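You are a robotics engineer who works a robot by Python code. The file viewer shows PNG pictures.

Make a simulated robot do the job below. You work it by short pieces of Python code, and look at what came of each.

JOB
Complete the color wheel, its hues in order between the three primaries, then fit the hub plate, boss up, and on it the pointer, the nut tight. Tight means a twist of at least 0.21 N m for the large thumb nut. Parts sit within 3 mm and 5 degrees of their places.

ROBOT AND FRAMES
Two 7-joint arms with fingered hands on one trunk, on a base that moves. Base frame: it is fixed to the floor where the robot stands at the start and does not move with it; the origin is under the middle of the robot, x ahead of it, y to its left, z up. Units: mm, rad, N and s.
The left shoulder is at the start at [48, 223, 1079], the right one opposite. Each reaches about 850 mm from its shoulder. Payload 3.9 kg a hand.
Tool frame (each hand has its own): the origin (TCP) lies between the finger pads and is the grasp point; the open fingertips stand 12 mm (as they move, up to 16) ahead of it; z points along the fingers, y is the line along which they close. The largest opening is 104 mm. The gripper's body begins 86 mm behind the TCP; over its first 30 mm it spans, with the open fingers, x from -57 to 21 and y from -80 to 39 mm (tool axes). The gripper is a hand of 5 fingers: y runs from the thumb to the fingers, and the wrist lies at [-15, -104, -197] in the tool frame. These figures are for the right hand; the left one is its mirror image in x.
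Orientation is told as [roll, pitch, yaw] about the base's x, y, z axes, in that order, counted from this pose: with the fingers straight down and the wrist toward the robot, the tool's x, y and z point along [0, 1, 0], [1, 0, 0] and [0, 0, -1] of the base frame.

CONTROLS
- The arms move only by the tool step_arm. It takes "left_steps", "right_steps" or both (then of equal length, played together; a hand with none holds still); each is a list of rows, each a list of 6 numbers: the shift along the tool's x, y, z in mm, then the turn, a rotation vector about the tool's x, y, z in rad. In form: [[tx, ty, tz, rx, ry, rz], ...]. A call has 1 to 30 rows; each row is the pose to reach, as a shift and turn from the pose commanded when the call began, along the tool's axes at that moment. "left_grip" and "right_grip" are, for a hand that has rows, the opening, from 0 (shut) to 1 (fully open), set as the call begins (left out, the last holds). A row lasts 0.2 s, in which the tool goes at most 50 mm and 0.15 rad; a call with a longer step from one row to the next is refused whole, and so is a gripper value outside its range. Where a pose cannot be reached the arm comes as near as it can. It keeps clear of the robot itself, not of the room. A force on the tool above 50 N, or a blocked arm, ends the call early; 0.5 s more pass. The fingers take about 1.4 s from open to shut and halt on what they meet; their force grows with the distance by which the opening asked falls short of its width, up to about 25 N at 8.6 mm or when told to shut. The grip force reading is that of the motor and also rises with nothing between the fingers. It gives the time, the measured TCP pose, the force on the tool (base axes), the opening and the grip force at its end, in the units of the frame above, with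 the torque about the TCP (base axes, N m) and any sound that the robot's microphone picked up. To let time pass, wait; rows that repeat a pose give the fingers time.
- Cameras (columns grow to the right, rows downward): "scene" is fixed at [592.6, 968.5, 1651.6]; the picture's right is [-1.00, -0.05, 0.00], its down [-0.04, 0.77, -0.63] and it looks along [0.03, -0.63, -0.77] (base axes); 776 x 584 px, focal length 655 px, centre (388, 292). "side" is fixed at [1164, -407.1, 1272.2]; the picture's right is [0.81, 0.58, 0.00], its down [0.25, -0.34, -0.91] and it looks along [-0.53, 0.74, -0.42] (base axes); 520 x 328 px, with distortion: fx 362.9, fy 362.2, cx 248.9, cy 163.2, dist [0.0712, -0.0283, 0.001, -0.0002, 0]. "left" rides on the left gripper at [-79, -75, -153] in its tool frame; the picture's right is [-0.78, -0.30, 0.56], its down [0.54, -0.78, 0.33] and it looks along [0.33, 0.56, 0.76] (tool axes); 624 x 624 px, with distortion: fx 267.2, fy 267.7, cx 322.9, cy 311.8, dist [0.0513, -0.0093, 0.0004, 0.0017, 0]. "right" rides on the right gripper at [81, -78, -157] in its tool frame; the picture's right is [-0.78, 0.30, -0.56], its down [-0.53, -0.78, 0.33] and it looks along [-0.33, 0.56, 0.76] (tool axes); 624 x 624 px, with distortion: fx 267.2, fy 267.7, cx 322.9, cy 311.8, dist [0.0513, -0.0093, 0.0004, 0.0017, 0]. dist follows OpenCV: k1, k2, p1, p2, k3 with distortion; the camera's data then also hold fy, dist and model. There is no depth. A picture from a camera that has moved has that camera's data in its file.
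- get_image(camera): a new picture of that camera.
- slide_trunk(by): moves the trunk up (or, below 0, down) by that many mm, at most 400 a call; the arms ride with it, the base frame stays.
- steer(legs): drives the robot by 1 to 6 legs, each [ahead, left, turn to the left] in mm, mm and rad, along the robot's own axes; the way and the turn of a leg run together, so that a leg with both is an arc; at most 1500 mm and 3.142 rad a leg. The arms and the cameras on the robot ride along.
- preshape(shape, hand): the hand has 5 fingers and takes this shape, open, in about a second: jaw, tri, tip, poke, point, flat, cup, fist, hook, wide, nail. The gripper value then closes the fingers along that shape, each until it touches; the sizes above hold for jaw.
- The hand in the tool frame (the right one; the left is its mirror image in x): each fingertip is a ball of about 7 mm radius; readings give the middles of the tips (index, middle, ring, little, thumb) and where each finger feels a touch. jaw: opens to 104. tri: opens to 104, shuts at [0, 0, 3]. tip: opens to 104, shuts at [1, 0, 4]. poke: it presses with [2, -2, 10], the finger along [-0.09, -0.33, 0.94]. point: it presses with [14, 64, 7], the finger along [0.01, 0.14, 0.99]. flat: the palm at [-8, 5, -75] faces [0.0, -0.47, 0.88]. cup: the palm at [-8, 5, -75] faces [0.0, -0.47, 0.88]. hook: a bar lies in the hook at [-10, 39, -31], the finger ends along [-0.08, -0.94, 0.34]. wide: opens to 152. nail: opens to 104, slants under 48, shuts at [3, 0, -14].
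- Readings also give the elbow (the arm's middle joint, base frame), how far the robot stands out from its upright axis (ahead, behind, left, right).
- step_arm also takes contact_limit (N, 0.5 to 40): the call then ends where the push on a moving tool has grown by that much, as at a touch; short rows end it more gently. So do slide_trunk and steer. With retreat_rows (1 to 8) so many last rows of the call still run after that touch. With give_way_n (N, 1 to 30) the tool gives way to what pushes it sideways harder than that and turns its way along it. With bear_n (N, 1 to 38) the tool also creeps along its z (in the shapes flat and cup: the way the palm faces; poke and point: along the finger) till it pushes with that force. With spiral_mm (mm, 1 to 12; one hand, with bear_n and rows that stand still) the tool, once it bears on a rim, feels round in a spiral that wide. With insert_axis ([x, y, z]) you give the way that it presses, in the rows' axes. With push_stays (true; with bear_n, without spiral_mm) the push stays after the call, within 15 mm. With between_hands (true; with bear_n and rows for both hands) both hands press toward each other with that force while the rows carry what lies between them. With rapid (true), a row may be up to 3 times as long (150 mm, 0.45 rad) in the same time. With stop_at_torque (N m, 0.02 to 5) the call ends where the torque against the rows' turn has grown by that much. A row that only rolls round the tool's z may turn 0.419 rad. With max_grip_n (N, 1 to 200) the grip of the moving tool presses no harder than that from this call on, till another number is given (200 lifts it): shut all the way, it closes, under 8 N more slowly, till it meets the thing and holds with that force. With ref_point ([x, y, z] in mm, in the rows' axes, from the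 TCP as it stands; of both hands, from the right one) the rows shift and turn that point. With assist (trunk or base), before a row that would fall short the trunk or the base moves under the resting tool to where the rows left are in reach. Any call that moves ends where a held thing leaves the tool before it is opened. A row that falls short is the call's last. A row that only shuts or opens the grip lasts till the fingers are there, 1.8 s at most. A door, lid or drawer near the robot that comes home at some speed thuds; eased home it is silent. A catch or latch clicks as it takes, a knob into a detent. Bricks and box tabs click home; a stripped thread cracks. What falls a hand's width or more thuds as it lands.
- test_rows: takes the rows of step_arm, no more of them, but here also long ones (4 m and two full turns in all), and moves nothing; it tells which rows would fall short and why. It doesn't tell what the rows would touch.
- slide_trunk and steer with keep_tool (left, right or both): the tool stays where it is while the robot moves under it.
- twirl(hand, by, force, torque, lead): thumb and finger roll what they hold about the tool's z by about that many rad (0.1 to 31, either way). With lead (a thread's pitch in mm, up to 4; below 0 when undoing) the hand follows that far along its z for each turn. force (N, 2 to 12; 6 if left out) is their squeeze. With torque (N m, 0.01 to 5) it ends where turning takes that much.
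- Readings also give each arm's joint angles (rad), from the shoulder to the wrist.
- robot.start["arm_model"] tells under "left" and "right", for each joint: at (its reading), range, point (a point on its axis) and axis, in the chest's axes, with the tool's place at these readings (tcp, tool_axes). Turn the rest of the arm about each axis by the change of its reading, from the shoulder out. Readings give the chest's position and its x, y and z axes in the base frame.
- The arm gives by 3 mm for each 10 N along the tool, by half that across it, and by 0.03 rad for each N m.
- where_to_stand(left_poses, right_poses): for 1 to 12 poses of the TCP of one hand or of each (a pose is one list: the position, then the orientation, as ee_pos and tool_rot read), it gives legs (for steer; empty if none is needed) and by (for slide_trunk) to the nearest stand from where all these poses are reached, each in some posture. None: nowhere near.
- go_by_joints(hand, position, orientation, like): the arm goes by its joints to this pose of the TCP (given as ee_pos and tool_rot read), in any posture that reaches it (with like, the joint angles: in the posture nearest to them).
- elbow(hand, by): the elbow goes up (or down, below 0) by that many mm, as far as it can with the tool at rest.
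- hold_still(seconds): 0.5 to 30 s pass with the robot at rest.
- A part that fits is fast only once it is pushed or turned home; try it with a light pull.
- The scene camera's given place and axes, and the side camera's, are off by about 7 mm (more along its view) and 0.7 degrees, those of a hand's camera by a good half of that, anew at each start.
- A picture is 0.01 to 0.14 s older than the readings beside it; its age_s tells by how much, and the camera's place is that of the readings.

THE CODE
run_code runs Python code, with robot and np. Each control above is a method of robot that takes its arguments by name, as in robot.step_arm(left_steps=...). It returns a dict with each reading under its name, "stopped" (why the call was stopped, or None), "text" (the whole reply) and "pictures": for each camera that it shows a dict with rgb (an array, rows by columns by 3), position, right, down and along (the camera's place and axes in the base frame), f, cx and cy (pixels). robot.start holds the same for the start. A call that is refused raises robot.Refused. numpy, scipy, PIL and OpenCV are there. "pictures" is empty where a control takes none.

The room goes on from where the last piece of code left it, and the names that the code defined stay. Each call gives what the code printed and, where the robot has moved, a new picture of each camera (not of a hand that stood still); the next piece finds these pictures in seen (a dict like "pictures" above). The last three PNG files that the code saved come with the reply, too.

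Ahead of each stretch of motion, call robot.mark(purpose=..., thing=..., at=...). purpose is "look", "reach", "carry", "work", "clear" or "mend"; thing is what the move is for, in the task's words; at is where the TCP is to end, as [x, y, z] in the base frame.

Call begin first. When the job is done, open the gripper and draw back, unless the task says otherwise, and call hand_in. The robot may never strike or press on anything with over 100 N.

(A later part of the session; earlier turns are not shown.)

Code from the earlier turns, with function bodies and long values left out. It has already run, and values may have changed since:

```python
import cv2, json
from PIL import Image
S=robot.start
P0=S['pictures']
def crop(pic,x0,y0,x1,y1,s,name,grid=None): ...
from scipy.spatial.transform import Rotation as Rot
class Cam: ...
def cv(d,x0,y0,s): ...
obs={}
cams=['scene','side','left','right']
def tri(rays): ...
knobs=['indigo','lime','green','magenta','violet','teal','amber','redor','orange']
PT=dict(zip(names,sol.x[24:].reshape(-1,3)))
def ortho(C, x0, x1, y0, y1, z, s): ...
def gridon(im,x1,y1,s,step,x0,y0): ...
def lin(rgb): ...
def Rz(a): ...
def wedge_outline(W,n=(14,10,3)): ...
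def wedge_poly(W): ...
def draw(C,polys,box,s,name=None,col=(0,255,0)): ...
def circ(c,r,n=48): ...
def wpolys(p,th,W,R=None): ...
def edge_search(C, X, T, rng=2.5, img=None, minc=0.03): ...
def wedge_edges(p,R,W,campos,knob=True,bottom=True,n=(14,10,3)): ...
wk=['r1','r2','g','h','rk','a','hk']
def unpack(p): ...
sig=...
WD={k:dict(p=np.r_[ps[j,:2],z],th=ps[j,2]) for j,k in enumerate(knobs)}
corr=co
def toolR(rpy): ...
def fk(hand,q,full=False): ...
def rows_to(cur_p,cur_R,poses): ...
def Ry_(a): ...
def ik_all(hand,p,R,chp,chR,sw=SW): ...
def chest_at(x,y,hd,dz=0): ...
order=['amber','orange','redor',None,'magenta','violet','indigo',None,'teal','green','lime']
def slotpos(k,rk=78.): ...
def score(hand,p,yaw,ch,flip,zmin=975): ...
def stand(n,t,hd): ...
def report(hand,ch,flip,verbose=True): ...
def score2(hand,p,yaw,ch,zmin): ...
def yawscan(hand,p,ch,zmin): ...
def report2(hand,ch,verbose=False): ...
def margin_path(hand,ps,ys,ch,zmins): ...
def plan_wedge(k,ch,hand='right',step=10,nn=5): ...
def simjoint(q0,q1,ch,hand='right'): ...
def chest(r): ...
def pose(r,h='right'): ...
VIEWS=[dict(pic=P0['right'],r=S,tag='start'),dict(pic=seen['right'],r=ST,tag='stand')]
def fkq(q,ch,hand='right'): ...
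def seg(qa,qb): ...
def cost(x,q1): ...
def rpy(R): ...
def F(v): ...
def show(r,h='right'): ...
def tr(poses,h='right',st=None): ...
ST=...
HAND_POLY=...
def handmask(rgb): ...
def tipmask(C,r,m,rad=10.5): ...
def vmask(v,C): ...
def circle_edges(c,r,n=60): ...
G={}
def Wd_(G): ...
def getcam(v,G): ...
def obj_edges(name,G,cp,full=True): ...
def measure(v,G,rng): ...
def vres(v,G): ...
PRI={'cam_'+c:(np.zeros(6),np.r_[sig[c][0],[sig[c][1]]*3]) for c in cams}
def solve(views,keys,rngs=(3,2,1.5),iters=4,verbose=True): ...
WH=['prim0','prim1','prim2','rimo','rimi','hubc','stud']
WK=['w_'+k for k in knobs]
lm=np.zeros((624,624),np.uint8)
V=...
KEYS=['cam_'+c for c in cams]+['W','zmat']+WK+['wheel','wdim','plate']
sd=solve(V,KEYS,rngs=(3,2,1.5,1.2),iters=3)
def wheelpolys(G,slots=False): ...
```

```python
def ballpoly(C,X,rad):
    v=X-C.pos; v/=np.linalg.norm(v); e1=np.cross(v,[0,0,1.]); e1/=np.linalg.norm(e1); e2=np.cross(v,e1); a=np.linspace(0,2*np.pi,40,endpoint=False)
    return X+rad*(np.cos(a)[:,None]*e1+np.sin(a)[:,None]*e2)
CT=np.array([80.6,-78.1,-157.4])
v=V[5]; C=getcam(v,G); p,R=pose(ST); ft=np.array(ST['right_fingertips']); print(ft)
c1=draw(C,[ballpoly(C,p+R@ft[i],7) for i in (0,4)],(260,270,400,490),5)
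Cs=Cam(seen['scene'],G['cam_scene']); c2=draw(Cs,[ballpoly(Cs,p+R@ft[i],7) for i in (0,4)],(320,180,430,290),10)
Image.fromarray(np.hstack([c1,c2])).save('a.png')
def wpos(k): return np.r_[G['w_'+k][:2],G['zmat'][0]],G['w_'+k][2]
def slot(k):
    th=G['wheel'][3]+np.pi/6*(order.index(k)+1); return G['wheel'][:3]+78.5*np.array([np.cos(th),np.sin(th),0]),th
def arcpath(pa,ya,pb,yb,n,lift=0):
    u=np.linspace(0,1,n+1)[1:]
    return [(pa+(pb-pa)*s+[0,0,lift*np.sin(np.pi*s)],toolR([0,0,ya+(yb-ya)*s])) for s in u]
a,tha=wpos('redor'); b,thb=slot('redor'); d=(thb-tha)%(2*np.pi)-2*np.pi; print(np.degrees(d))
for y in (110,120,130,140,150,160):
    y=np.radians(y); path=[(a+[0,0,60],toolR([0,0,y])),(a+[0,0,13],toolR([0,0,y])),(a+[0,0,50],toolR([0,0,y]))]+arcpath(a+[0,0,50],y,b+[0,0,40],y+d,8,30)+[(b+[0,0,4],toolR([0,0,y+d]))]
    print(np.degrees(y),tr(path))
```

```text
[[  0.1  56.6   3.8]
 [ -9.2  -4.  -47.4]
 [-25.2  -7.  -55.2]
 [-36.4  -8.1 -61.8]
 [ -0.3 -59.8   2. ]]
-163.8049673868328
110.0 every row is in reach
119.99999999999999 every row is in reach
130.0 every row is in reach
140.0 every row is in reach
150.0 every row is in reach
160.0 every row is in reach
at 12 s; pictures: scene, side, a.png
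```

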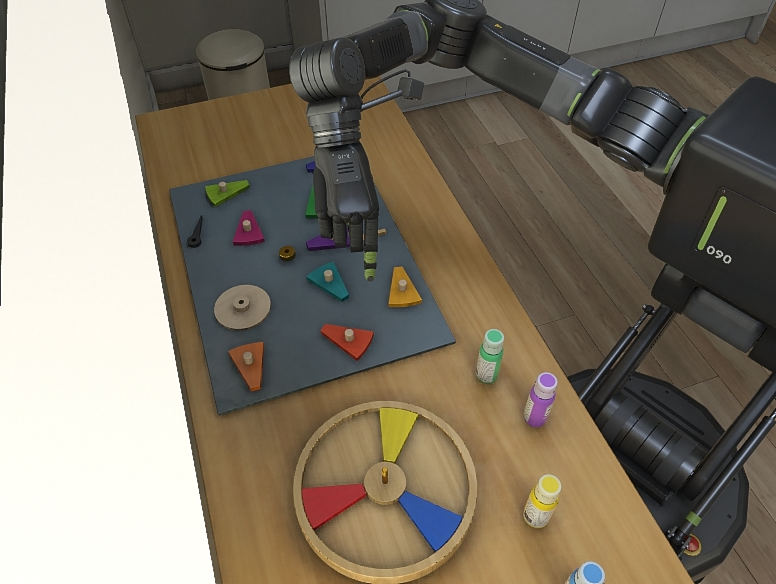

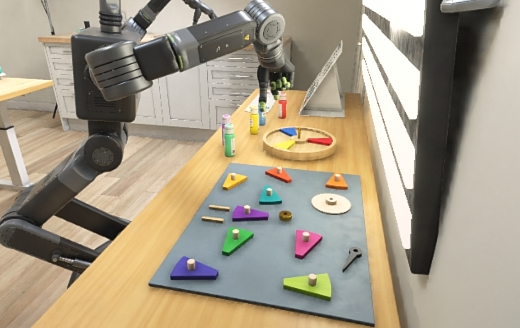

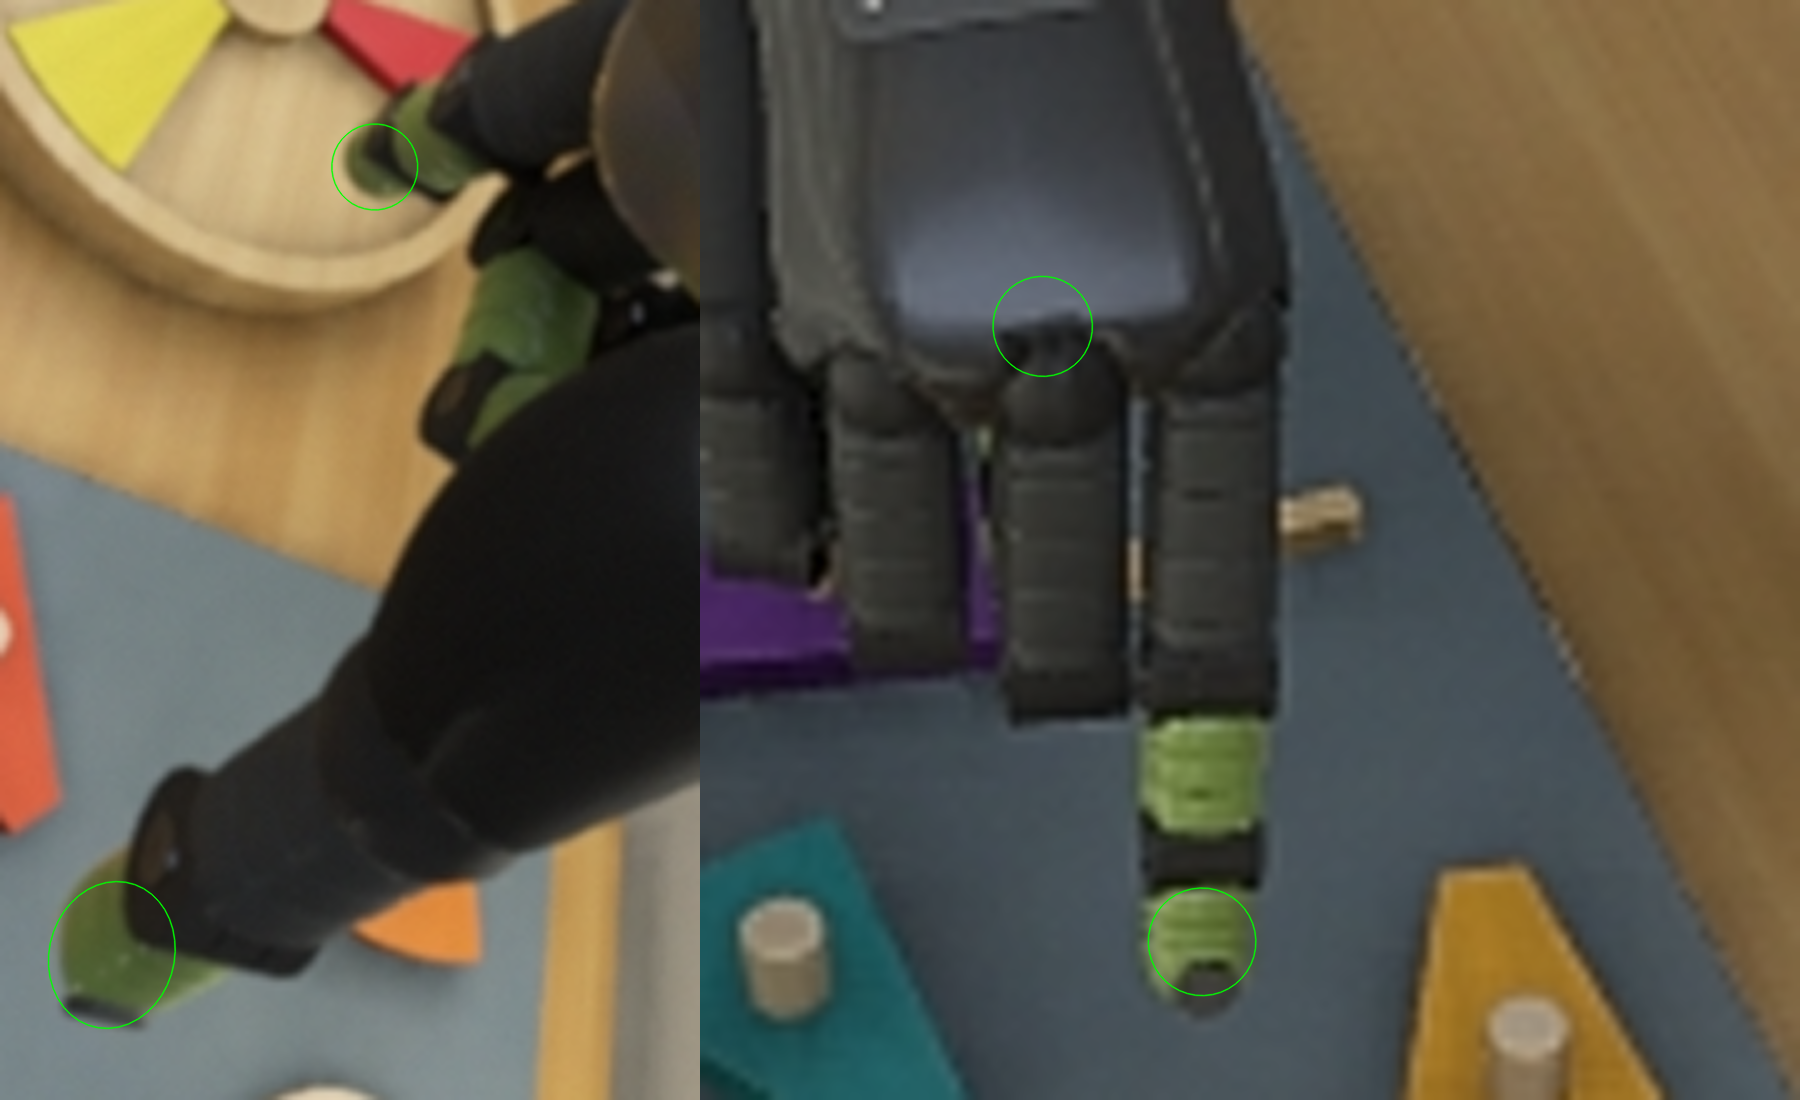

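```python
MOUNT=[]
def addmount(pic,r):
    p,R=pose(r); C=Cam(pic); MOUNT.append(np.r_[R.T@(C.pos-p),Rot.from_matrix(R.T@C.R).as_rotvec()])
for v in VIEWS: addmount(v['pic'],v['r'])
def actual(pic):
    m=np.mean(MOUNT,0); C=Cam(pic); R=C.R@Rot.from_rotvec(m[3:]).as_matrix().T; return C.pos-R@m[:3],R
CUR=dict(pic=VIEWS[2]['pic'],r=ST)
def yawof(R): return rpy(R)[2]
def note_state(r):
    global ST
    ST=r; pic=r['pictures'].get('right') if r.get('pictures') else None
    if pic is None: pic=robot.get_image(camera='right')['pictures']['right']
    CUR.update(pic=pic,r=r); addmount(pic,r)
def go(poses,grip=None,quiet=False,**kw):
    p,R=actual(CUR['pic']); rows=rows_to(p,R,poses)
    if grip is not None: kw['right_grip']=float(grip)
    r=robot.step_arm(right_steps=rows,**kw); note_state(r)
    p,R=actual(CUR['pic'])
    if not quiet: show(r)
    print('   actual',p.round(2),'err',(p-poses[-1][0]).round(2),Rot.from_matrix(R@poses[-1][1].T).as_rotvec().round(4))
    return r
def flow(way,vmax=42.,wmax=0.14,nmax=30,ramp=3,smooth=0.12):
    """way: list of (p,R); corner-rounded path, eased in and out"""
    P=np.array([w[0] for w in way]); rv=[np.zeros(3)]
    for i in range(1,len(way)): rv.append(Rot.from_matrix(way[i][1]@way[i-1][1].T).as_rotvec())
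    dense=[];N=60
    for i in range(1,len(way)):
        c=max(np.linalg.norm(P[i]-P[i-1])/vmax,np.linalg.norm(rv[i])/wmax,1e-3); n=max(2,int(c*20))
        for u in np.linspace(0,1,n,endpoint=False): dense.append((P[i-1]+(P[i]-P[i-1])*u,Rot.from_rotvec(rv[i]*u).as_matrix()@way[i-1][1]))
    dense.append(way[-1]); DP=np.array([d[0] for d in dense]); DR=Rot.from_matrix(np.array([d[1] for d in dense]))
    k=int(smooth*100)
    if len(way)>2 and len(DP)>2*k+2:
        ext=np.vstack([2*DP[0]-DP[k:0:-1],DP,2*DP[-1]-DP[-2:-k-2:-1]]); ker=np.hanning(2*k+3)[1:-1]; ker/=ker.sum()
        DP=np.stack([np.convolve(ext[:,j],ker,'valid') for j in range(3)],1)
    c=np.maximum(np.linalg.norm(np.diff(DP,axis=0),axis=1)/vmax,(DR[1:]*DR[:-1].inv()).magnitude()/wmax)+1e-9; s=np.r_[0,np.cumsum(c)]
    for n in range(1,200):
        i=np.arange(n)+1; w=np.minimum(1,np.minimum(i,n+1-i)/(ramp+0.5))
        if w.sum()>=s[-1]: break
    assert n<=nmax,('rows',n)
    ss=np.cumsum(w)/w.sum()*s[-1]; from scipy.spatial.transform import Slerp
    Rs=Slerp(s,DR)(np.minimum(ss,s[-1])).as_matrix(); out=[(np.array([np.interp(x,s,DP[:,j]) for j in range(3)]),Rs[i]) for i,x in enumerate(ss)]
    out[-1]=way[-1]; return out
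def TY(y): return toolR([0,0,y])
yp=np.radians(140); a,tha=wpos('redor'); p,R=actual(CUR['pic'])
path=flow([(p,R),(a+[0,0,80],TY(yp)),(a+[0,0,36],TY(yp))],vmax=36); print(len(path))
r=go(path,grip=0.3); print(r['right_fingertips'],list(r['pictures']))
```

```text
9
stopped: None | t 14.5 pos [692.6, 379.6, 854.2] rot [0.008, 0.001, 2.443] F [-0.5, -0.5, -0.6] M [-0.02, 0.03, -0.04] gap 31.6 ff 0.0
   q [1.974, 1.129, -2.072, 1.29, 2.416, -1.365, -1.637] elbow [593.6, 93.2, 1110.8] chest [85.4, 298.3, 1082.0]
   >> right joints allow a turn about the tool's z of: [4.189, -1.745]
   actual [690.85 379.05 853.77] err [-1.79 -2.06  1.46] [-0.006  0.004 -0.003]
[[-0.2, 21.7, 4.1], [-9.2, -4.0, -47.4], [-24.2, -6.9, -55.1], [-36.4, -8.1, -61.8], [-0.3, -22.5, 2.1]] []
at 15 s; pictures: scene, right, side
```

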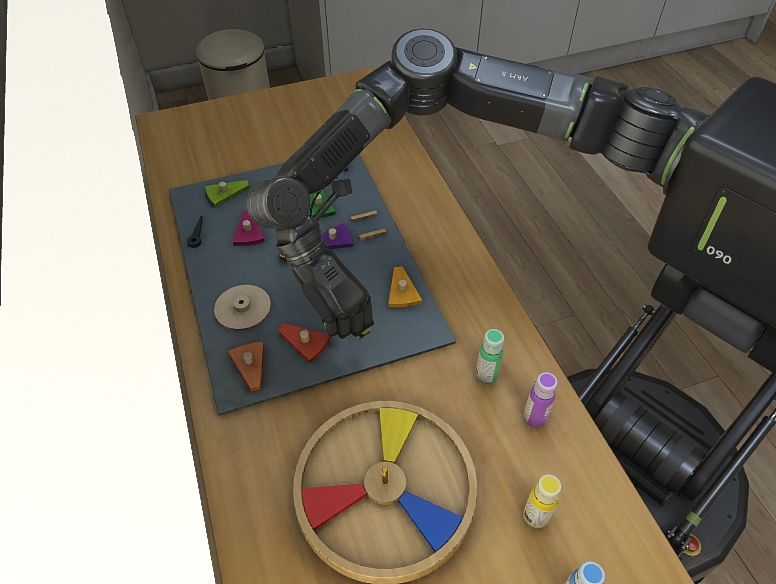

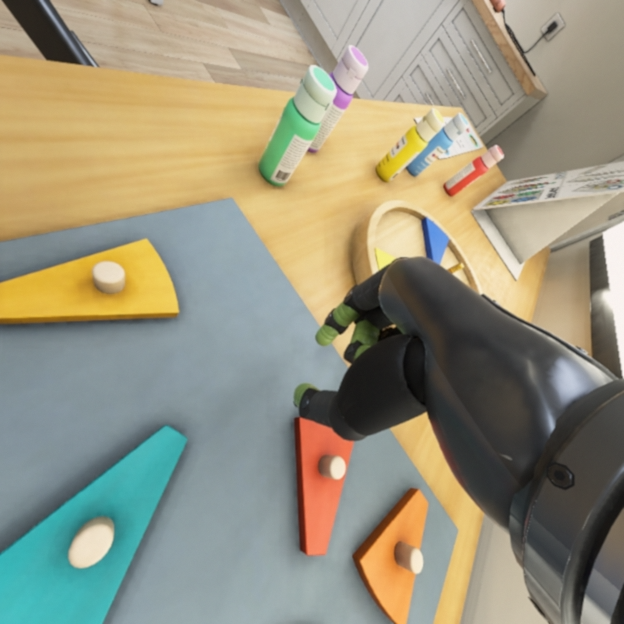

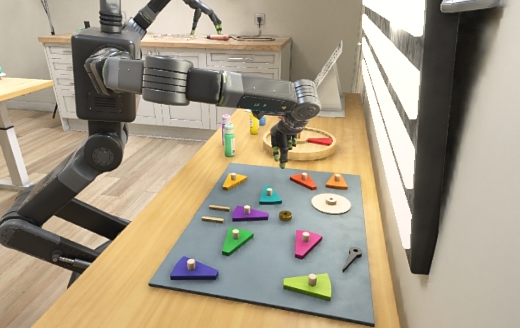

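```python
print(r['text'])
def addviews(tag,robjs,sobjs,side=None,store=True):
    vs=[dict(cam='right',tag=tag,pic=CUR['pic'],r=CUR['r'],objs=list(robjs))]
    if sobjs: vs.append(dict(cam='scene',tag=tag,pic=robot.get_image(camera='scene')['pictures']['scene'],objs=list(sobjs)))
    if side: vs.append(dict(cam='side',tag=tag,pic=robot.get_image(camera='side')['pictures']['side'],objs=list(side),sig=0.45))
    return vs
Cr=Cam(CUR['pic'],G['cam_right']); Cs=Cam(seen['scene'],G['cam_scene'])
kn=tri([(Cr.pos,Cr.ray(np.array([337.,468]))),(Cs.pos,Cs.ray(np.array([304.5,333.5])))]); tip=Cr.hit(np.array([316.,554]),G['zmat'][0]); print(kn,tip)
G['w_redor2']=np.r_[kn[:2],np.arctan2(*(kn-tip)[1::-1])]; print(G['w_redor2'])
vs=addviews('r3',['w_redor2','w_amber','w_teal','w_orange'],['w_redor2','w_amber','w_teal','w_orange','w_lime','w_indigo','plate']+WH,['w_redor2','w_amber','w_teal','w_orange','w_lime','w_indigo','w_green','w_violet','w_magenta'])
solve(vs,['w_redor2'],rngs=(4,3,2))
V+=vs; KEYS.append('w_redor2')
sd=solve(V,KEYS,rngs=(2,1.3),iters=2)
for k in KEYS: print(k,G[k],sd[k])
def allw(G,keys): 
    pl=[]
    for k in keys:
        z=G['zmat'][0] if k[0]=='w' else G['wheel'][2]; pl+=wpolys(np.r_[G[k][:2],z],G[k][2],Wd_(G))[::2]
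    return pl
C=getcam(vs[0],G); p,R=actual(CUR['pic']); ft=np.array(ST['right_fingertips'])
draw(C,allw(G,vs[0]['objs'])+[ballpoly(C,p+R@ft[i],7) for i in (0,4)],(0,200,480,624),2.5,'a.png')
draw(getcam(vs[1],G),allw(G,[k for k in WK if k!='w_redor']+['w_redor2']),(160,135,470,425),3,'b.png');
```

```text
time_s: 14.5
left_ee_pos: [-3.1, 870.8, 1116.1]
left_tool_rot: [-0.002, 0.002, 0.832]
left_force: [0.0, -0.3, 0.0]
left_moment: [0.03, 0.01, -0.01]
left_finger_gap: 103.5
left_finger_force: 0.0
left_shape: jaw
left_fingertips: [[-6.3, 57.7, 3.4], [11.2, 58.3, 4.0], [28.1, 59.8, 0.8], [42.9, 57.3, -18.8], [-0.1, -58.7, 2.1]]
left_joint angles: [0.431, 1.646, 0.466, 1.883, 1.677, -1.662, 0.347]
left_elbow: [-292.1, 701.9, 1112.5]
right_ee_pos: [692.6, 379.6, 854.2]
right_tool_rot: [0.008, 0.001, 2.443]
right_force: [-0.5, -0.5, -0.6]
right_moment: [-0.02, 0.03, -0.04]
right_finger_gap: 31.6
right_finger_force: 0.0
right_shape: tip
right_fingertips: [[-0.2, 21.7, 4.1], [-9.2, -4.0, -47.4], [-24.2, -6.9, -55.1], [-36.4, -8.1, -61.8], [-0.3, -22.5, 2.1]]
right_joint angles: [1.974, 1.129, -2.072, 1.29, 2.416, -1.365, -1.637]
right_elbow: [593.6, 93.2, 1110.8]
right joints allow a turn about the tool's z of: [4.189, -1.745]
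trunk travel left (down, up): [-200.0, 191.0]
robot x, y, heading: [78.0, 291.9, 0.834]
stands out: [540.0, 415.0, 613.0, 580.0]
chest position: [85.4, 298.3, 1082.0]
chest axes: [[0.6663, 0.7339, -0.132], [-0.7404, 0.6722, -0.0002], [0.0886, 0.0978, 0.9912]]
[761.556 386.578 830.714] [804.275 363.233 816.305]
[761.556 386.578   2.641]
res [('rir3', 158, 0.48), ('scr3', 670, 0.26), ('sir3', 630, 0.17)]
res [('scs0', 947, 0.17), ('sis0', 787, 0.15), ('les0', 792, 0.12), ('rir0', 656, 0.17), ('rir1', 345, 0.19), ('rir2', 457, 0.23), ('rir3', 137, 0.32), ('scr3', 653, 0.22), ('sir3', 611, 0.15)]
cam_scene [ -2.775  -1.898 -10.367  -0.     -0.007  -0.001] [0.465 1.24  1.456 0.    0.    0.   ]
cam_side [ 0.795  1.589  4.77   0.002 -0.007 -0.001] [0.45  1.698 0.884 0.    0.    0.   ]
cam_left [ -3.445   6.07  -16.838  -0.001   0.003   0.003] [1.061 0.667 1.436 0.001 0.001 0.   ]
cam_right [ 2.07  -0.553  4.843  0.001  0.005  0.003] [1.013 0.621 1.402 0.    0.    0.   ]
W [ 29.957 110.74    0.627   8.853  78.881   6.472  15.755] [0.072 0.06  0.02  0.047 0.069 0.026 0.075]
zmat [818.259] [1.842]
w_indigo [769.984 -44.526  -2.779] [0.161 0.127 0.003]
w_lime [964.126  48.992   0.539] [0.169 0.131 0.003]
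w_green [778.911  74.164   1.801] [0.13  0.108 0.003]
w_magenta [898.623 149.746   1.792] [0.142 0.114 0.003]
w_violet [742.511 162.57   -2.699] [0.116 0.088 0.003]
w_teal [738.833 260.329  -0.872] [0.084 0.067 0.002]
w_amber [613.332 275.593   1.767] [0.067 0.057 0.001]
w_redor [692.73  381.131   2.733] [0.081 0.066 0.002]
w_orange [842.527 431.302  -1.195] [0.1   0.097 0.003]
wheel [622.811 619.613 832.307  -1.697] [0.068 0.086 1.841 0.001]
wdim [121.605 110.844  27.709  -0.532  -0.065  34.      3.814] [ 0.053  0.055  0.068  0.104  0.22  10.     0.084]
plate [875.475 322.433  46.106  -4.426] [0.116 0.087 0.043 0.098]
w_redor2 [761.982 386.776   2.645] [0.091 0.086 0.002]
at 15 s; pictures: a.png, b.png
```

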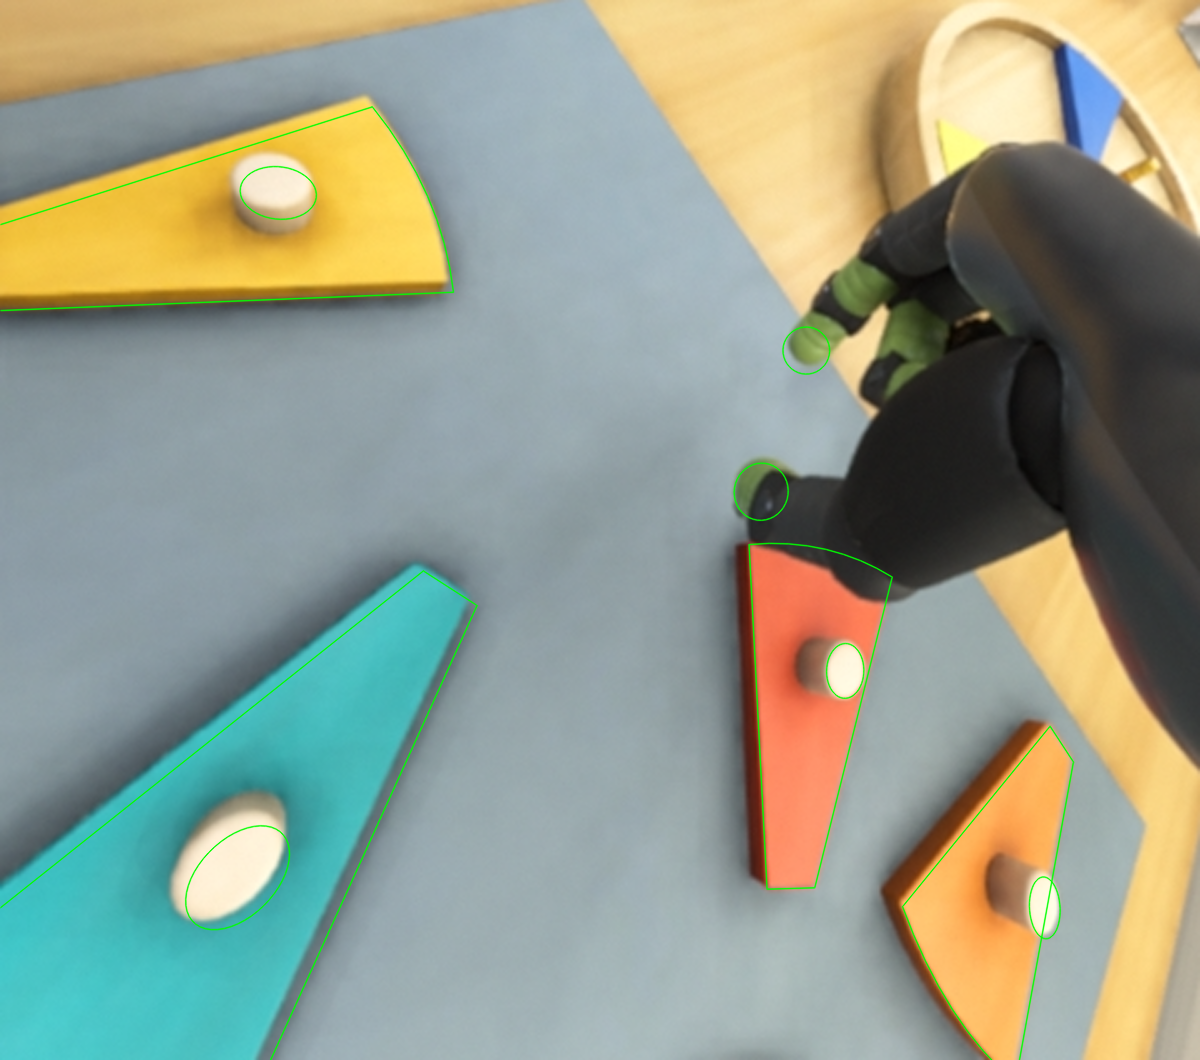

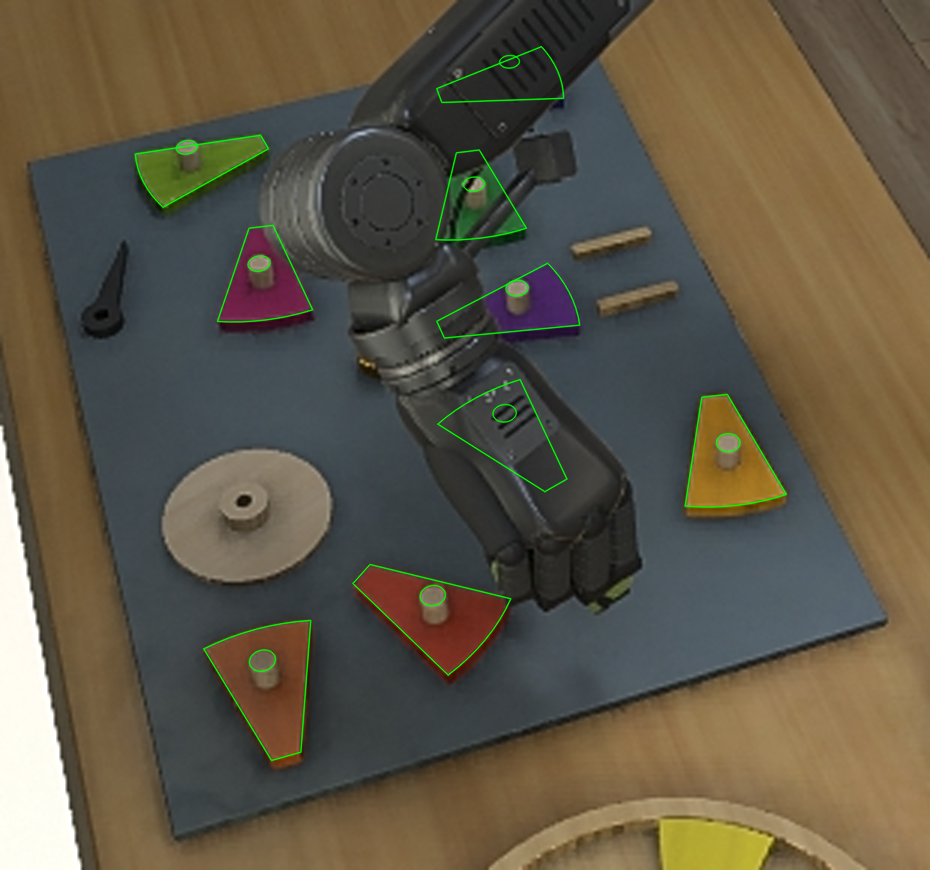

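```python
v3=vs[0]; vs[1]['objs']=['w_redor2','w_amber','w_orange','w_lime','plate']+WH
G['v_r3']=np.zeros(6); PRI['v_r3']=(np.zeros(6),np.r_[[2.]*3,[0.004]*3])
G['p_amber']=np.r_[G['w_amber'][:2],G['zmat'][0]+15.75]; G['p_teal']=np.r_[G['w_teal'][:2],G['zmat'][0]+15.75]; G['p_orange']=np.r_[G['w_orange'][:2],G['zmat'][0]+15.75]
v3['pts']={'p_'+k:u for k,u in cv(dict(amber=(272,180),teal=(226,866),orange=(1043,906)),0,200,2.5).items()}; v3['M']={}
solve([v3],['v_r3'],rngs=(0,)); print(G['v_r3']); v3['pts']={}
solve(vs,['v_r3','w_redor2'],rngs=(3,2,1.5)); print(G['v_r3'])
for t in ('r0','r1','r2'): G['v_'+t]=np.zeros(6); PRI['v_'+t]=PRI['v_r3']
VK=['v_r0','v_r1','v_r2','v_r3']
sd=solve(V,KEYS+VK,rngs=(2,1.3),iters=2)
for k in KEYS+VK: print(k,G[k],sd[k])
C=getcam(vs[0],G)
draw(C,allw(G,vs[0]['objs'])+[ballpoly(C,p+R@ft[i],7) for i in (0,4)],(0,200,480,624),2.5,'a.png')
for i in range(3):
    pic=robot.get_image(camera='right')['pictures']['right']; print(pic['position'],pic['right'],pic['along'],pic['age_s'])
print(CUR['pic']['position'],CUR['pic']['right'],CUR['pic']['along']); print(np.array(MOUNT))
```

```text
res [('rir3', 6, 0.07)]
[ 1.153  2.601  1.33   0.002 -0.002 -0.003]
res [('rir3', 233, 0.27), ('scr3', 598, 0.22), ('sir3', 627, 0.16)]
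[ 0.4    2.545  1.19   0.001  0.001 -0.002]
res [('scs0', 948, 0.17), ('sis0', 786, 0.16), ('les0', 792, 0.12), ('rir0', 656, 0.15), ('rir1', 346, 0.19), ('rir2', 456, 0.19), ('rir3', 232, 0.22), ('scr3', 596, 0.21), ('sir3', 623, 0.16)]
cam_scene [-1.973 -2.084 -5.52   0.001 -0.008 -0.001] [1.592 1.618 2.962 0.    0.001 0.001]
cam_side [ 0.586  2.337  6.796  0.002 -0.008 -0.001] [2.033 1.99  3.234 0.    0.002 0.001]
cam_left [ -1.311   5.259 -15.3    -0.001   0.003   0.002] [1.364 1.196 2.016 0.001 0.001 0.001]
cam_right [0.645 1.101 5.976 0.001 0.006 0.002] [1.372 1.207 1.935 0.002 0.002 0.002]
W [ 29.881 110.327   0.653   8.859  78.582   6.557  15.569] [0.115 0.33  0.02  0.052 0.241 0.03  0.083]
zmat [818.029] [2.097]
w_indigo [769.677 -45.013  -2.779] [1.412 1.683 0.003]
w_lime [963.205  48.317   0.54 ] [1.706 1.617 0.004]
w_green [778.501  73.34    1.802] [1.332 1.439 0.003]
w_magenta [897.802 148.743   1.793] [1.515 1.393 0.003]
w_violet [742.141 161.523  -2.699] [1.226 1.264 0.003]
w_teal [738.278 258.979  -0.871] [1.185 1.137 0.002]
w_amber [613.238 274.198   1.769] [1.044 1.072 0.002]
w_redor [692.295 379.322   2.733] [1.114 1.046 0.003]
w_orange [841.566 429.485  -1.196] [1.366 1.155 0.003]
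wheel [622.496 616.939 831.609  -1.696] [1.151 1.22  2.086 0.002]
wdim [121.216 110.488  27.625  -0.527  -0.091  34.      3.802] [ 0.36   0.33   0.106  0.105  0.219 10.     0.085]
plate [874.507 320.929  45.954  -4.61 ] [1.425 1.192 0.141 0.102]
w_redor2 [762.526 385.586   2.65 ] [1.217 1.087 0.003]
v_r0 [ 0.752 -1.965 -0.023 -0.001  0.002  0.001] [1.508 1.45  1.241 0.002 0.002 0.002]
v_r1 [0.304 1.946 1.3   0.001 0.003 0.001] [1.335 1.504 1.275 0.002 0.002 0.002]
v_r2 [-0.718 -0.245 -0.545  0.001  0.     0.001] [1.104 1.123 1.074 0.002 0.002 0.002]
v_r3 [ 0.074  0.969 -0.068  0.001  0.001 -0.001] [1.247 1.351 1.198 0.002 0.002 0.002]
[ 698.6  267.9 1012. ] [0.276 0.787 0.551] [-0.213  0.61  -0.764] 0.046
[ 698.6  267.9 1012. ] [0.276 0.787 0.551] [-0.213  0.61  -0.764] 0.046
[ 698.6  267.9 1012. ] [0.276 0.787 0.551] [-0.213  0.61  -0.764] 0.046
[ 698.6  267.9 1012. ] [0.276 0.787 0.551] [-0.213  0.61  -0.764]
[[  80.963  -79.277 -157.983   -0.673    0.672    2.506]
 [  80.42   -78.    -157.054   -0.673    0.675    2.504]
 [  79.926  -77.322 -158.169   -0.675    0.672    2.506]
 [  82.934  -76.591 -157.065   -0.676    0.672    2.508]]
at 15 s; pictures: a.png
```

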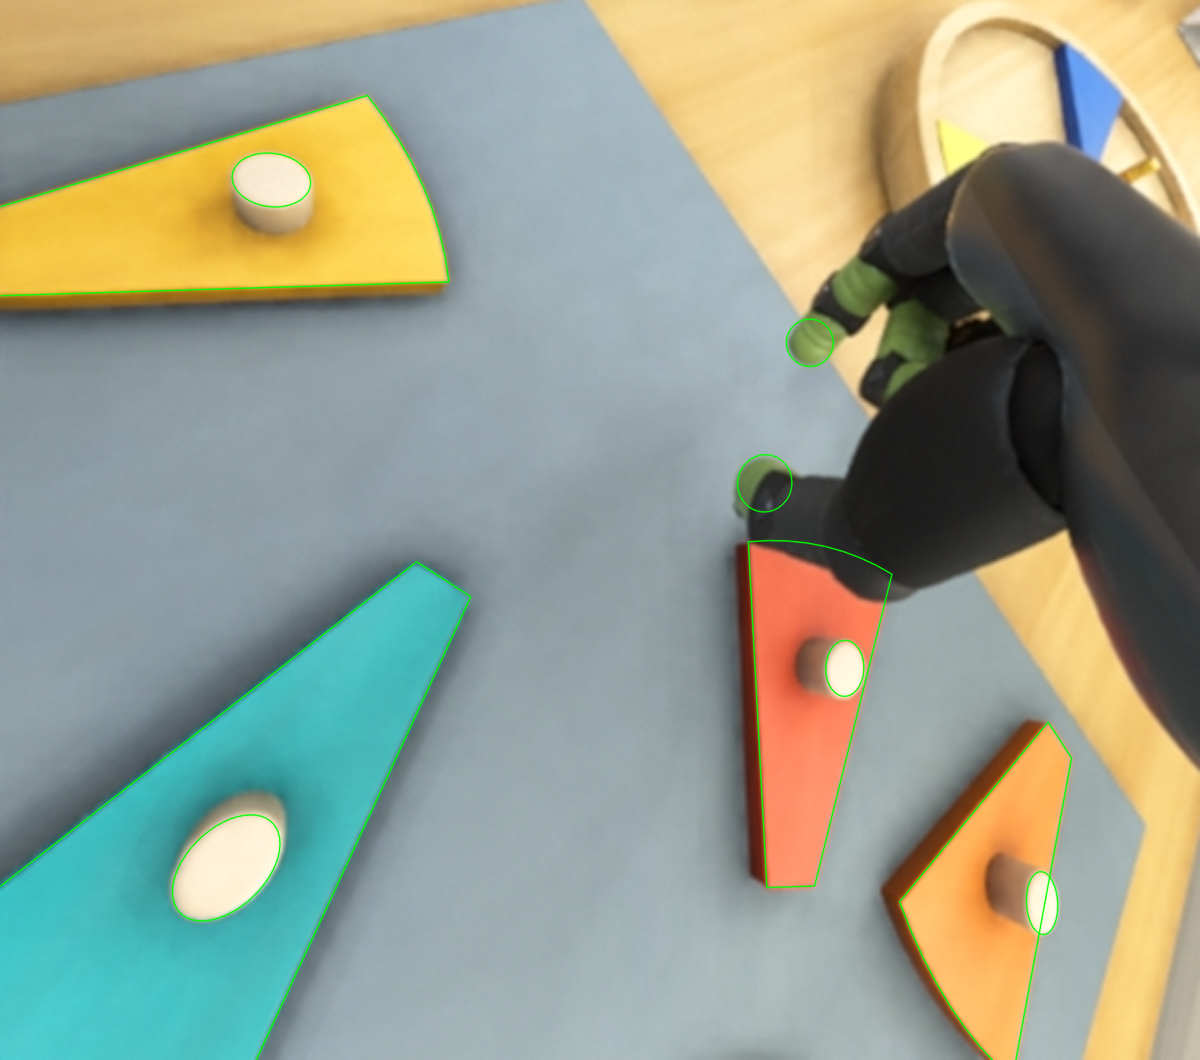

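```python
G['w_redor0']=G['w_redor']; G['w_redor']=G.pop('w_redor2')
for v in V:
    if v['tag']=='r3': v['objs']=['w_redor' if o=='w_redor2' else o for o in v['objs']]
    else: v['objs']=['w_redor0' if o=='w_redor' else o for o in v['objs']]
    v['M']={}; measure(v,G,1.3)
KEYS=[k for k in KEYS if k!='w_redor2']+['w_redor0']
MT=np.mean(MOUNT,0); MT[:3]=[81,-78,-157.4]
def tcp_from_cam(C):
    co=G['cam_right']; Rn=C.R@Rot.from_rotvec(co[3:]).as_matrix().T; pn=C.pos-Rn@co[:3]
    R=Rn@Rot.from_rotvec(MT[3:]).as_matrix().T; return pn-R@MT[:3],R
CUR['pose']=tcp_from_cam(getcam(v3,G)); CUR['view']=v3; print(CUR['pose'][0],rpy(CUR['pose'][1]))
NV=[3]
ONMAT=list(knobs); SEATED=[]; EXTRA=['plate']; WHV=list(WH)
def inl(v):
    C=getcam(v,G); out={}
    for name in v['objs']:
        E,T,vis=obj_edges(name,G,C.pos)
        if name in v['M']:
            m,n,ok=v['M'][name]; r=((C.proj(E[ok])-m[ok])*n[ok]).sum(1); out[name]=(int((np.abs(r)<0.6).sum()),int(ok.sum()))
    return out
def fix(objs=None,store=True,multi=True,verbose=True):
    NV[0]+=1; tag='r%d'%NV[0]; key='v_'+tag
    if objs is None: objs=['w_'+k for k in ONMAT]+['s_'+k for k in SEATED]+EXTRA+WHV
    v=dict(cam='right',tag=tag,pic=CUR['pic'],r=CUR['r'],objs=list(objs)); PRI[key]=(np.zeros(6),np.r_[[1.3]*3,[0.003]*3])
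    if CUR.get('held'): v['held']=CUR['held']
    best=None
    for s0 in ([(0,0),(2,0),(-2,0),(0,2),(0,-2)] if multi else [(0,0)]):
        G[key]=np.r_[s0,np.zeros(4)].astype(float); solve([v],[key],rngs=(3,2,1.3),iters=2,verbose=False)
        sc=sum(a for a,b in inl(v).values())
        if best is None or sc>best[0]: best=(sc,G[key].copy())
    G[key]=best[1]; sd=solve([v],[key],rngs=(1.3,),iters=2,verbose=False)
    CUR['view']=v; CUR['pose']=tcp_from_cam(getcam(v,G))
    if store: V.append(v); VK.append(key)
    if verbose: print('fix',tag,G[key].round(3),'tcp',CUR['pose'][0].round(2),np.round(rpy(CUR['pose'][1]),4),inl(v))
    return v
def go(poses,grip=None,quiet=False,**kw):
    p,R=CUR['pose']; rows=rows_to(p,R,poses)
    if grip is not None: kw['right_grip']=float(grip)
    r=robot.step_arm(right_steps=rows,**kw); note_state(r)
    if r['stopped'] is None: CUR['pose']=poses[-1]
    else:
        p1_,R1_=actual(CUR['pic']); p2_,R2_=pose(r); CUR['pose']=((p1_+p2_)/2,R1_)
    if not quiet: show(r)
    return r
def tips(C):
    p,R=CUR['pose']; ft=np.array(ST['right_fingertips']); return [ballpoly(C,p+R@ft[i],7) for i in (0,4)]
a,tha=wpos('redor'); p,R=CUR['pose']
robot.mark(purpose="reach",thing="red-orange wedge",at=F(a+[0,0,13]))
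path=flow([(p,R),((p+a+[0,0,34])/2+[0,0,4],TY(yp)),(a+[0,0,34],TY(yp))],vmax=30); print(len(path))
r=go(path); v=fix(); C=getcam(v,G)
draw(C,allw(G,['w_'+k for k in ONMAT])+tips(C),(200,250,440,500),4.5,'a.png'); print(a)
```

```text
[691.455 379.282 853.868] [0.006049008187236415, 7.846352052509609e-05, 2.441706648695666]
5
stopped: None | t 16.1 pos [761.9, 387.0, 851.3] rot [0.001, 0.005, 2.451] F [-0.1, -0.3, 0.7] M [-0.02, -0.02, 0.01] gap 31.7 ff 0.1
   q [1.834, 0.929, -2.007, 0.799, 2.484, -1.557, -1.85] elbow [605.4, 164.8, 1097.7] chest [86.2, 298.0, 1083.2]
   >> right joints allow a turn about the tool's z of: [4.712, -0.524]
fix r4 [-0.478 -0.589 -0.612  0.     0.001  0.001] tcp [761.48 386.44 851.97] [0.002 0.005 2.449] {'w_teal': (34, 42), 'w_amber': (50, 58), 'w_redor': (3, 12), 'w_orange': (42, 44), 'plate': (25, 25), 'prim0': (35, 41), 'prim1': (6, 7), 'prim2': (41, 41), 'rimo': (39, 44), 'rimi': (32, 32), 'hubc': (15, 17), 'stud': (12, 12)}
[762.526 385.586 818.029]
at 16 s; pictures: scene, right, side, a.png
```

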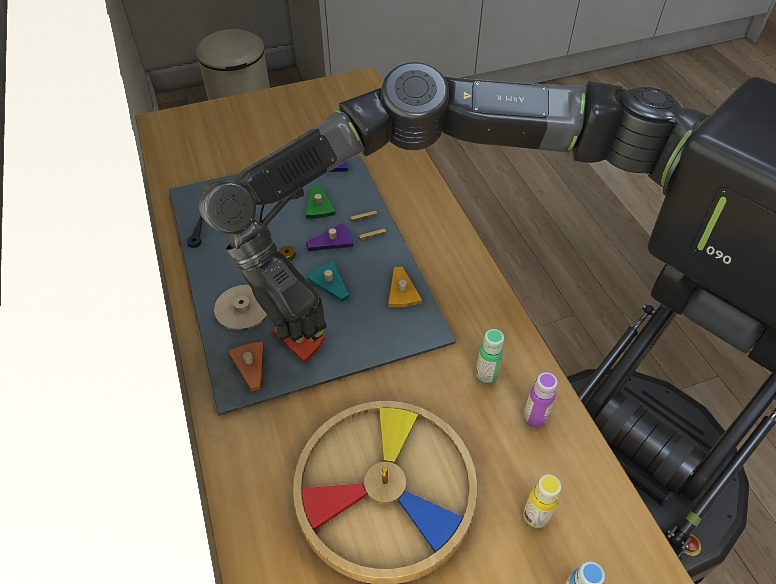

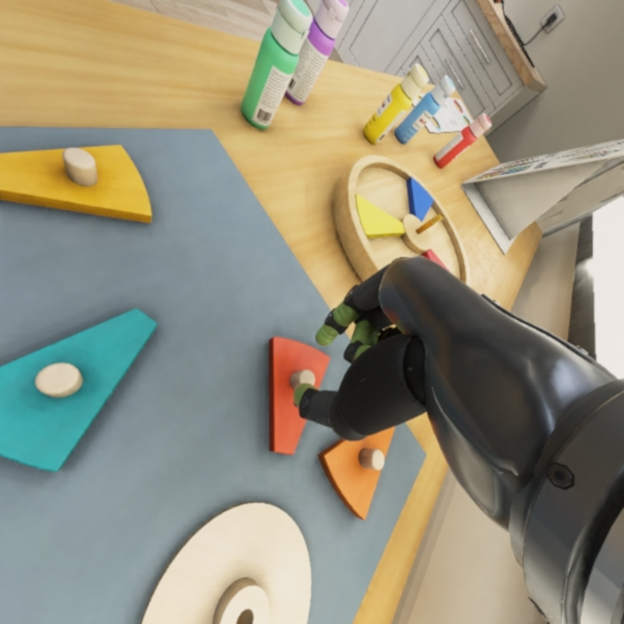

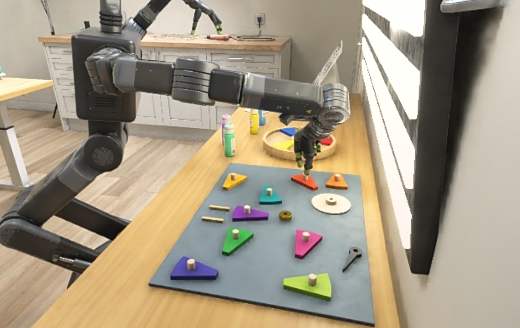

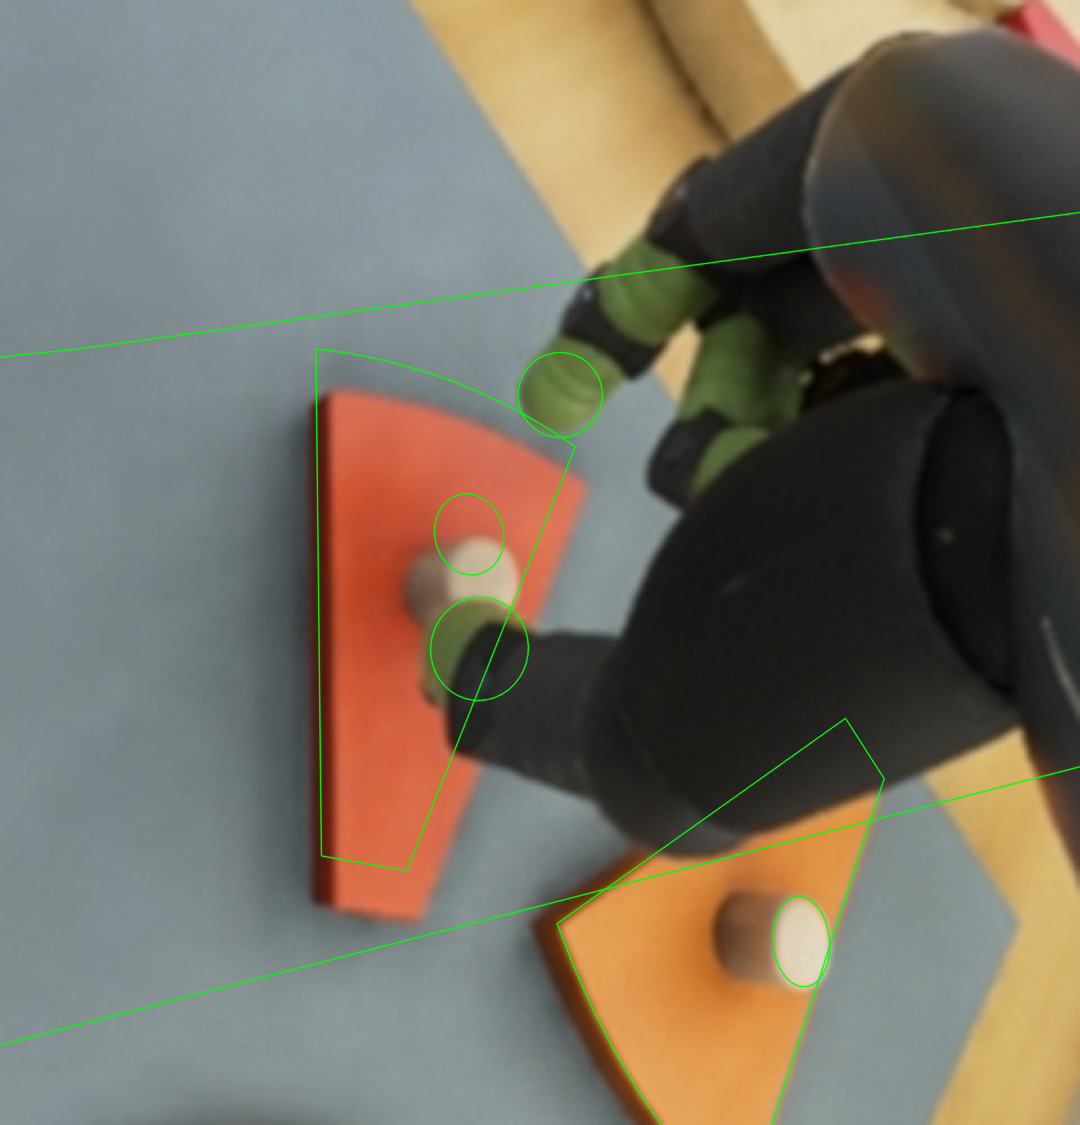

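```python
def draw(C,polys,box,s,name=None,col=(0,255,0)):
    x0,y0,x1,y1=box; x0=max(x0,0);y0=max(y0,0); c=cv2.resize(np.ascontiguousarray(C.rgb[y0:y1,x0:x1]),None,fx=s,fy=s,interpolation=cv2.INTER_CUBIC)
    for P in polys:
        cc=(P-C.pos)@C.R
        if (cc[:,2]<10).any() or ((cc[:,0]**2+cc[:,1]**2)>3.5*cc[:,2]**2).any(): continue
        uv=(C.proj(P)-[x0,y0]+0.5)*s-0.5
        cv2.polylines(c,[(uv*16).astype(np.int32)],True,col,1,cv2.LINE_AA,4)
    if name: Image.fromarray(c).save(name)
    return c
G['w_redor1']=G['w_redor'].copy()
for v_ in V[:-1]:
    if 'w_redor' in v_['objs']: v_['objs']=['w_redor1' if o=='w_redor' else o for o in v_['objs']]; measure(v_,G,1.3)
KEYS.append('w_redor1')
kn=C.hit(np.array([200+483/4.5-.5,250+580/4.5-.5]),G['zmat'][0]+15.6); G['w_redor'][:2]=kn[:2]
vside=dict(cam='side',tag='r4',pic=seen['side'],objs=['w_redor'],sig=0.45)
solve([v,vside],['w_redor'],rngs=(4,3,2,1.3)); print(G['w_redor'],G['w_redor1'],G['w_redor0'],inl(v))
c1=draw(C,allw(G,['w_'+k for k in ONMAT])+tips(C),(240,300,400,480),5)
c2=draw(getcam(vside,G),allw(G,['w_'+k for k in ONMAT])+tips(C),(275,140,335,200),15); Image.fromarray(np.hstack([c1,c2])).save('a.png')
r2=robot.get_image(camera='right'); print(r2.get('time_s'),np.abs(r2['pictures']['right']['rgb'][330:460,260:335].astype(int)-CUR['pic']['rgb'][330:460,260:335]).mean())
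```

```text
res [('rir4', 419, 0.27), ('sir4', 70, 0.17)]
[770.121 386.128   2.647] [762.526 385.586   2.65 ] [692.295 379.322   2.733] {'w_teal': (34, 42), 'w_amber': (50, 58), 'w_redor': (54, 56), 'w_orange': (42, 44), 'plate': (25, 25), 'prim0': (35, 41), 'prim1': (6, 7), 'prim2': (41, 41), 'rimo': (39, 44), 'rimi': (32, 32), 'hubc': (15, 17), 'stud': (12, 12)}
None 4.10625641025641
at 16 s; pictures: a.png
```

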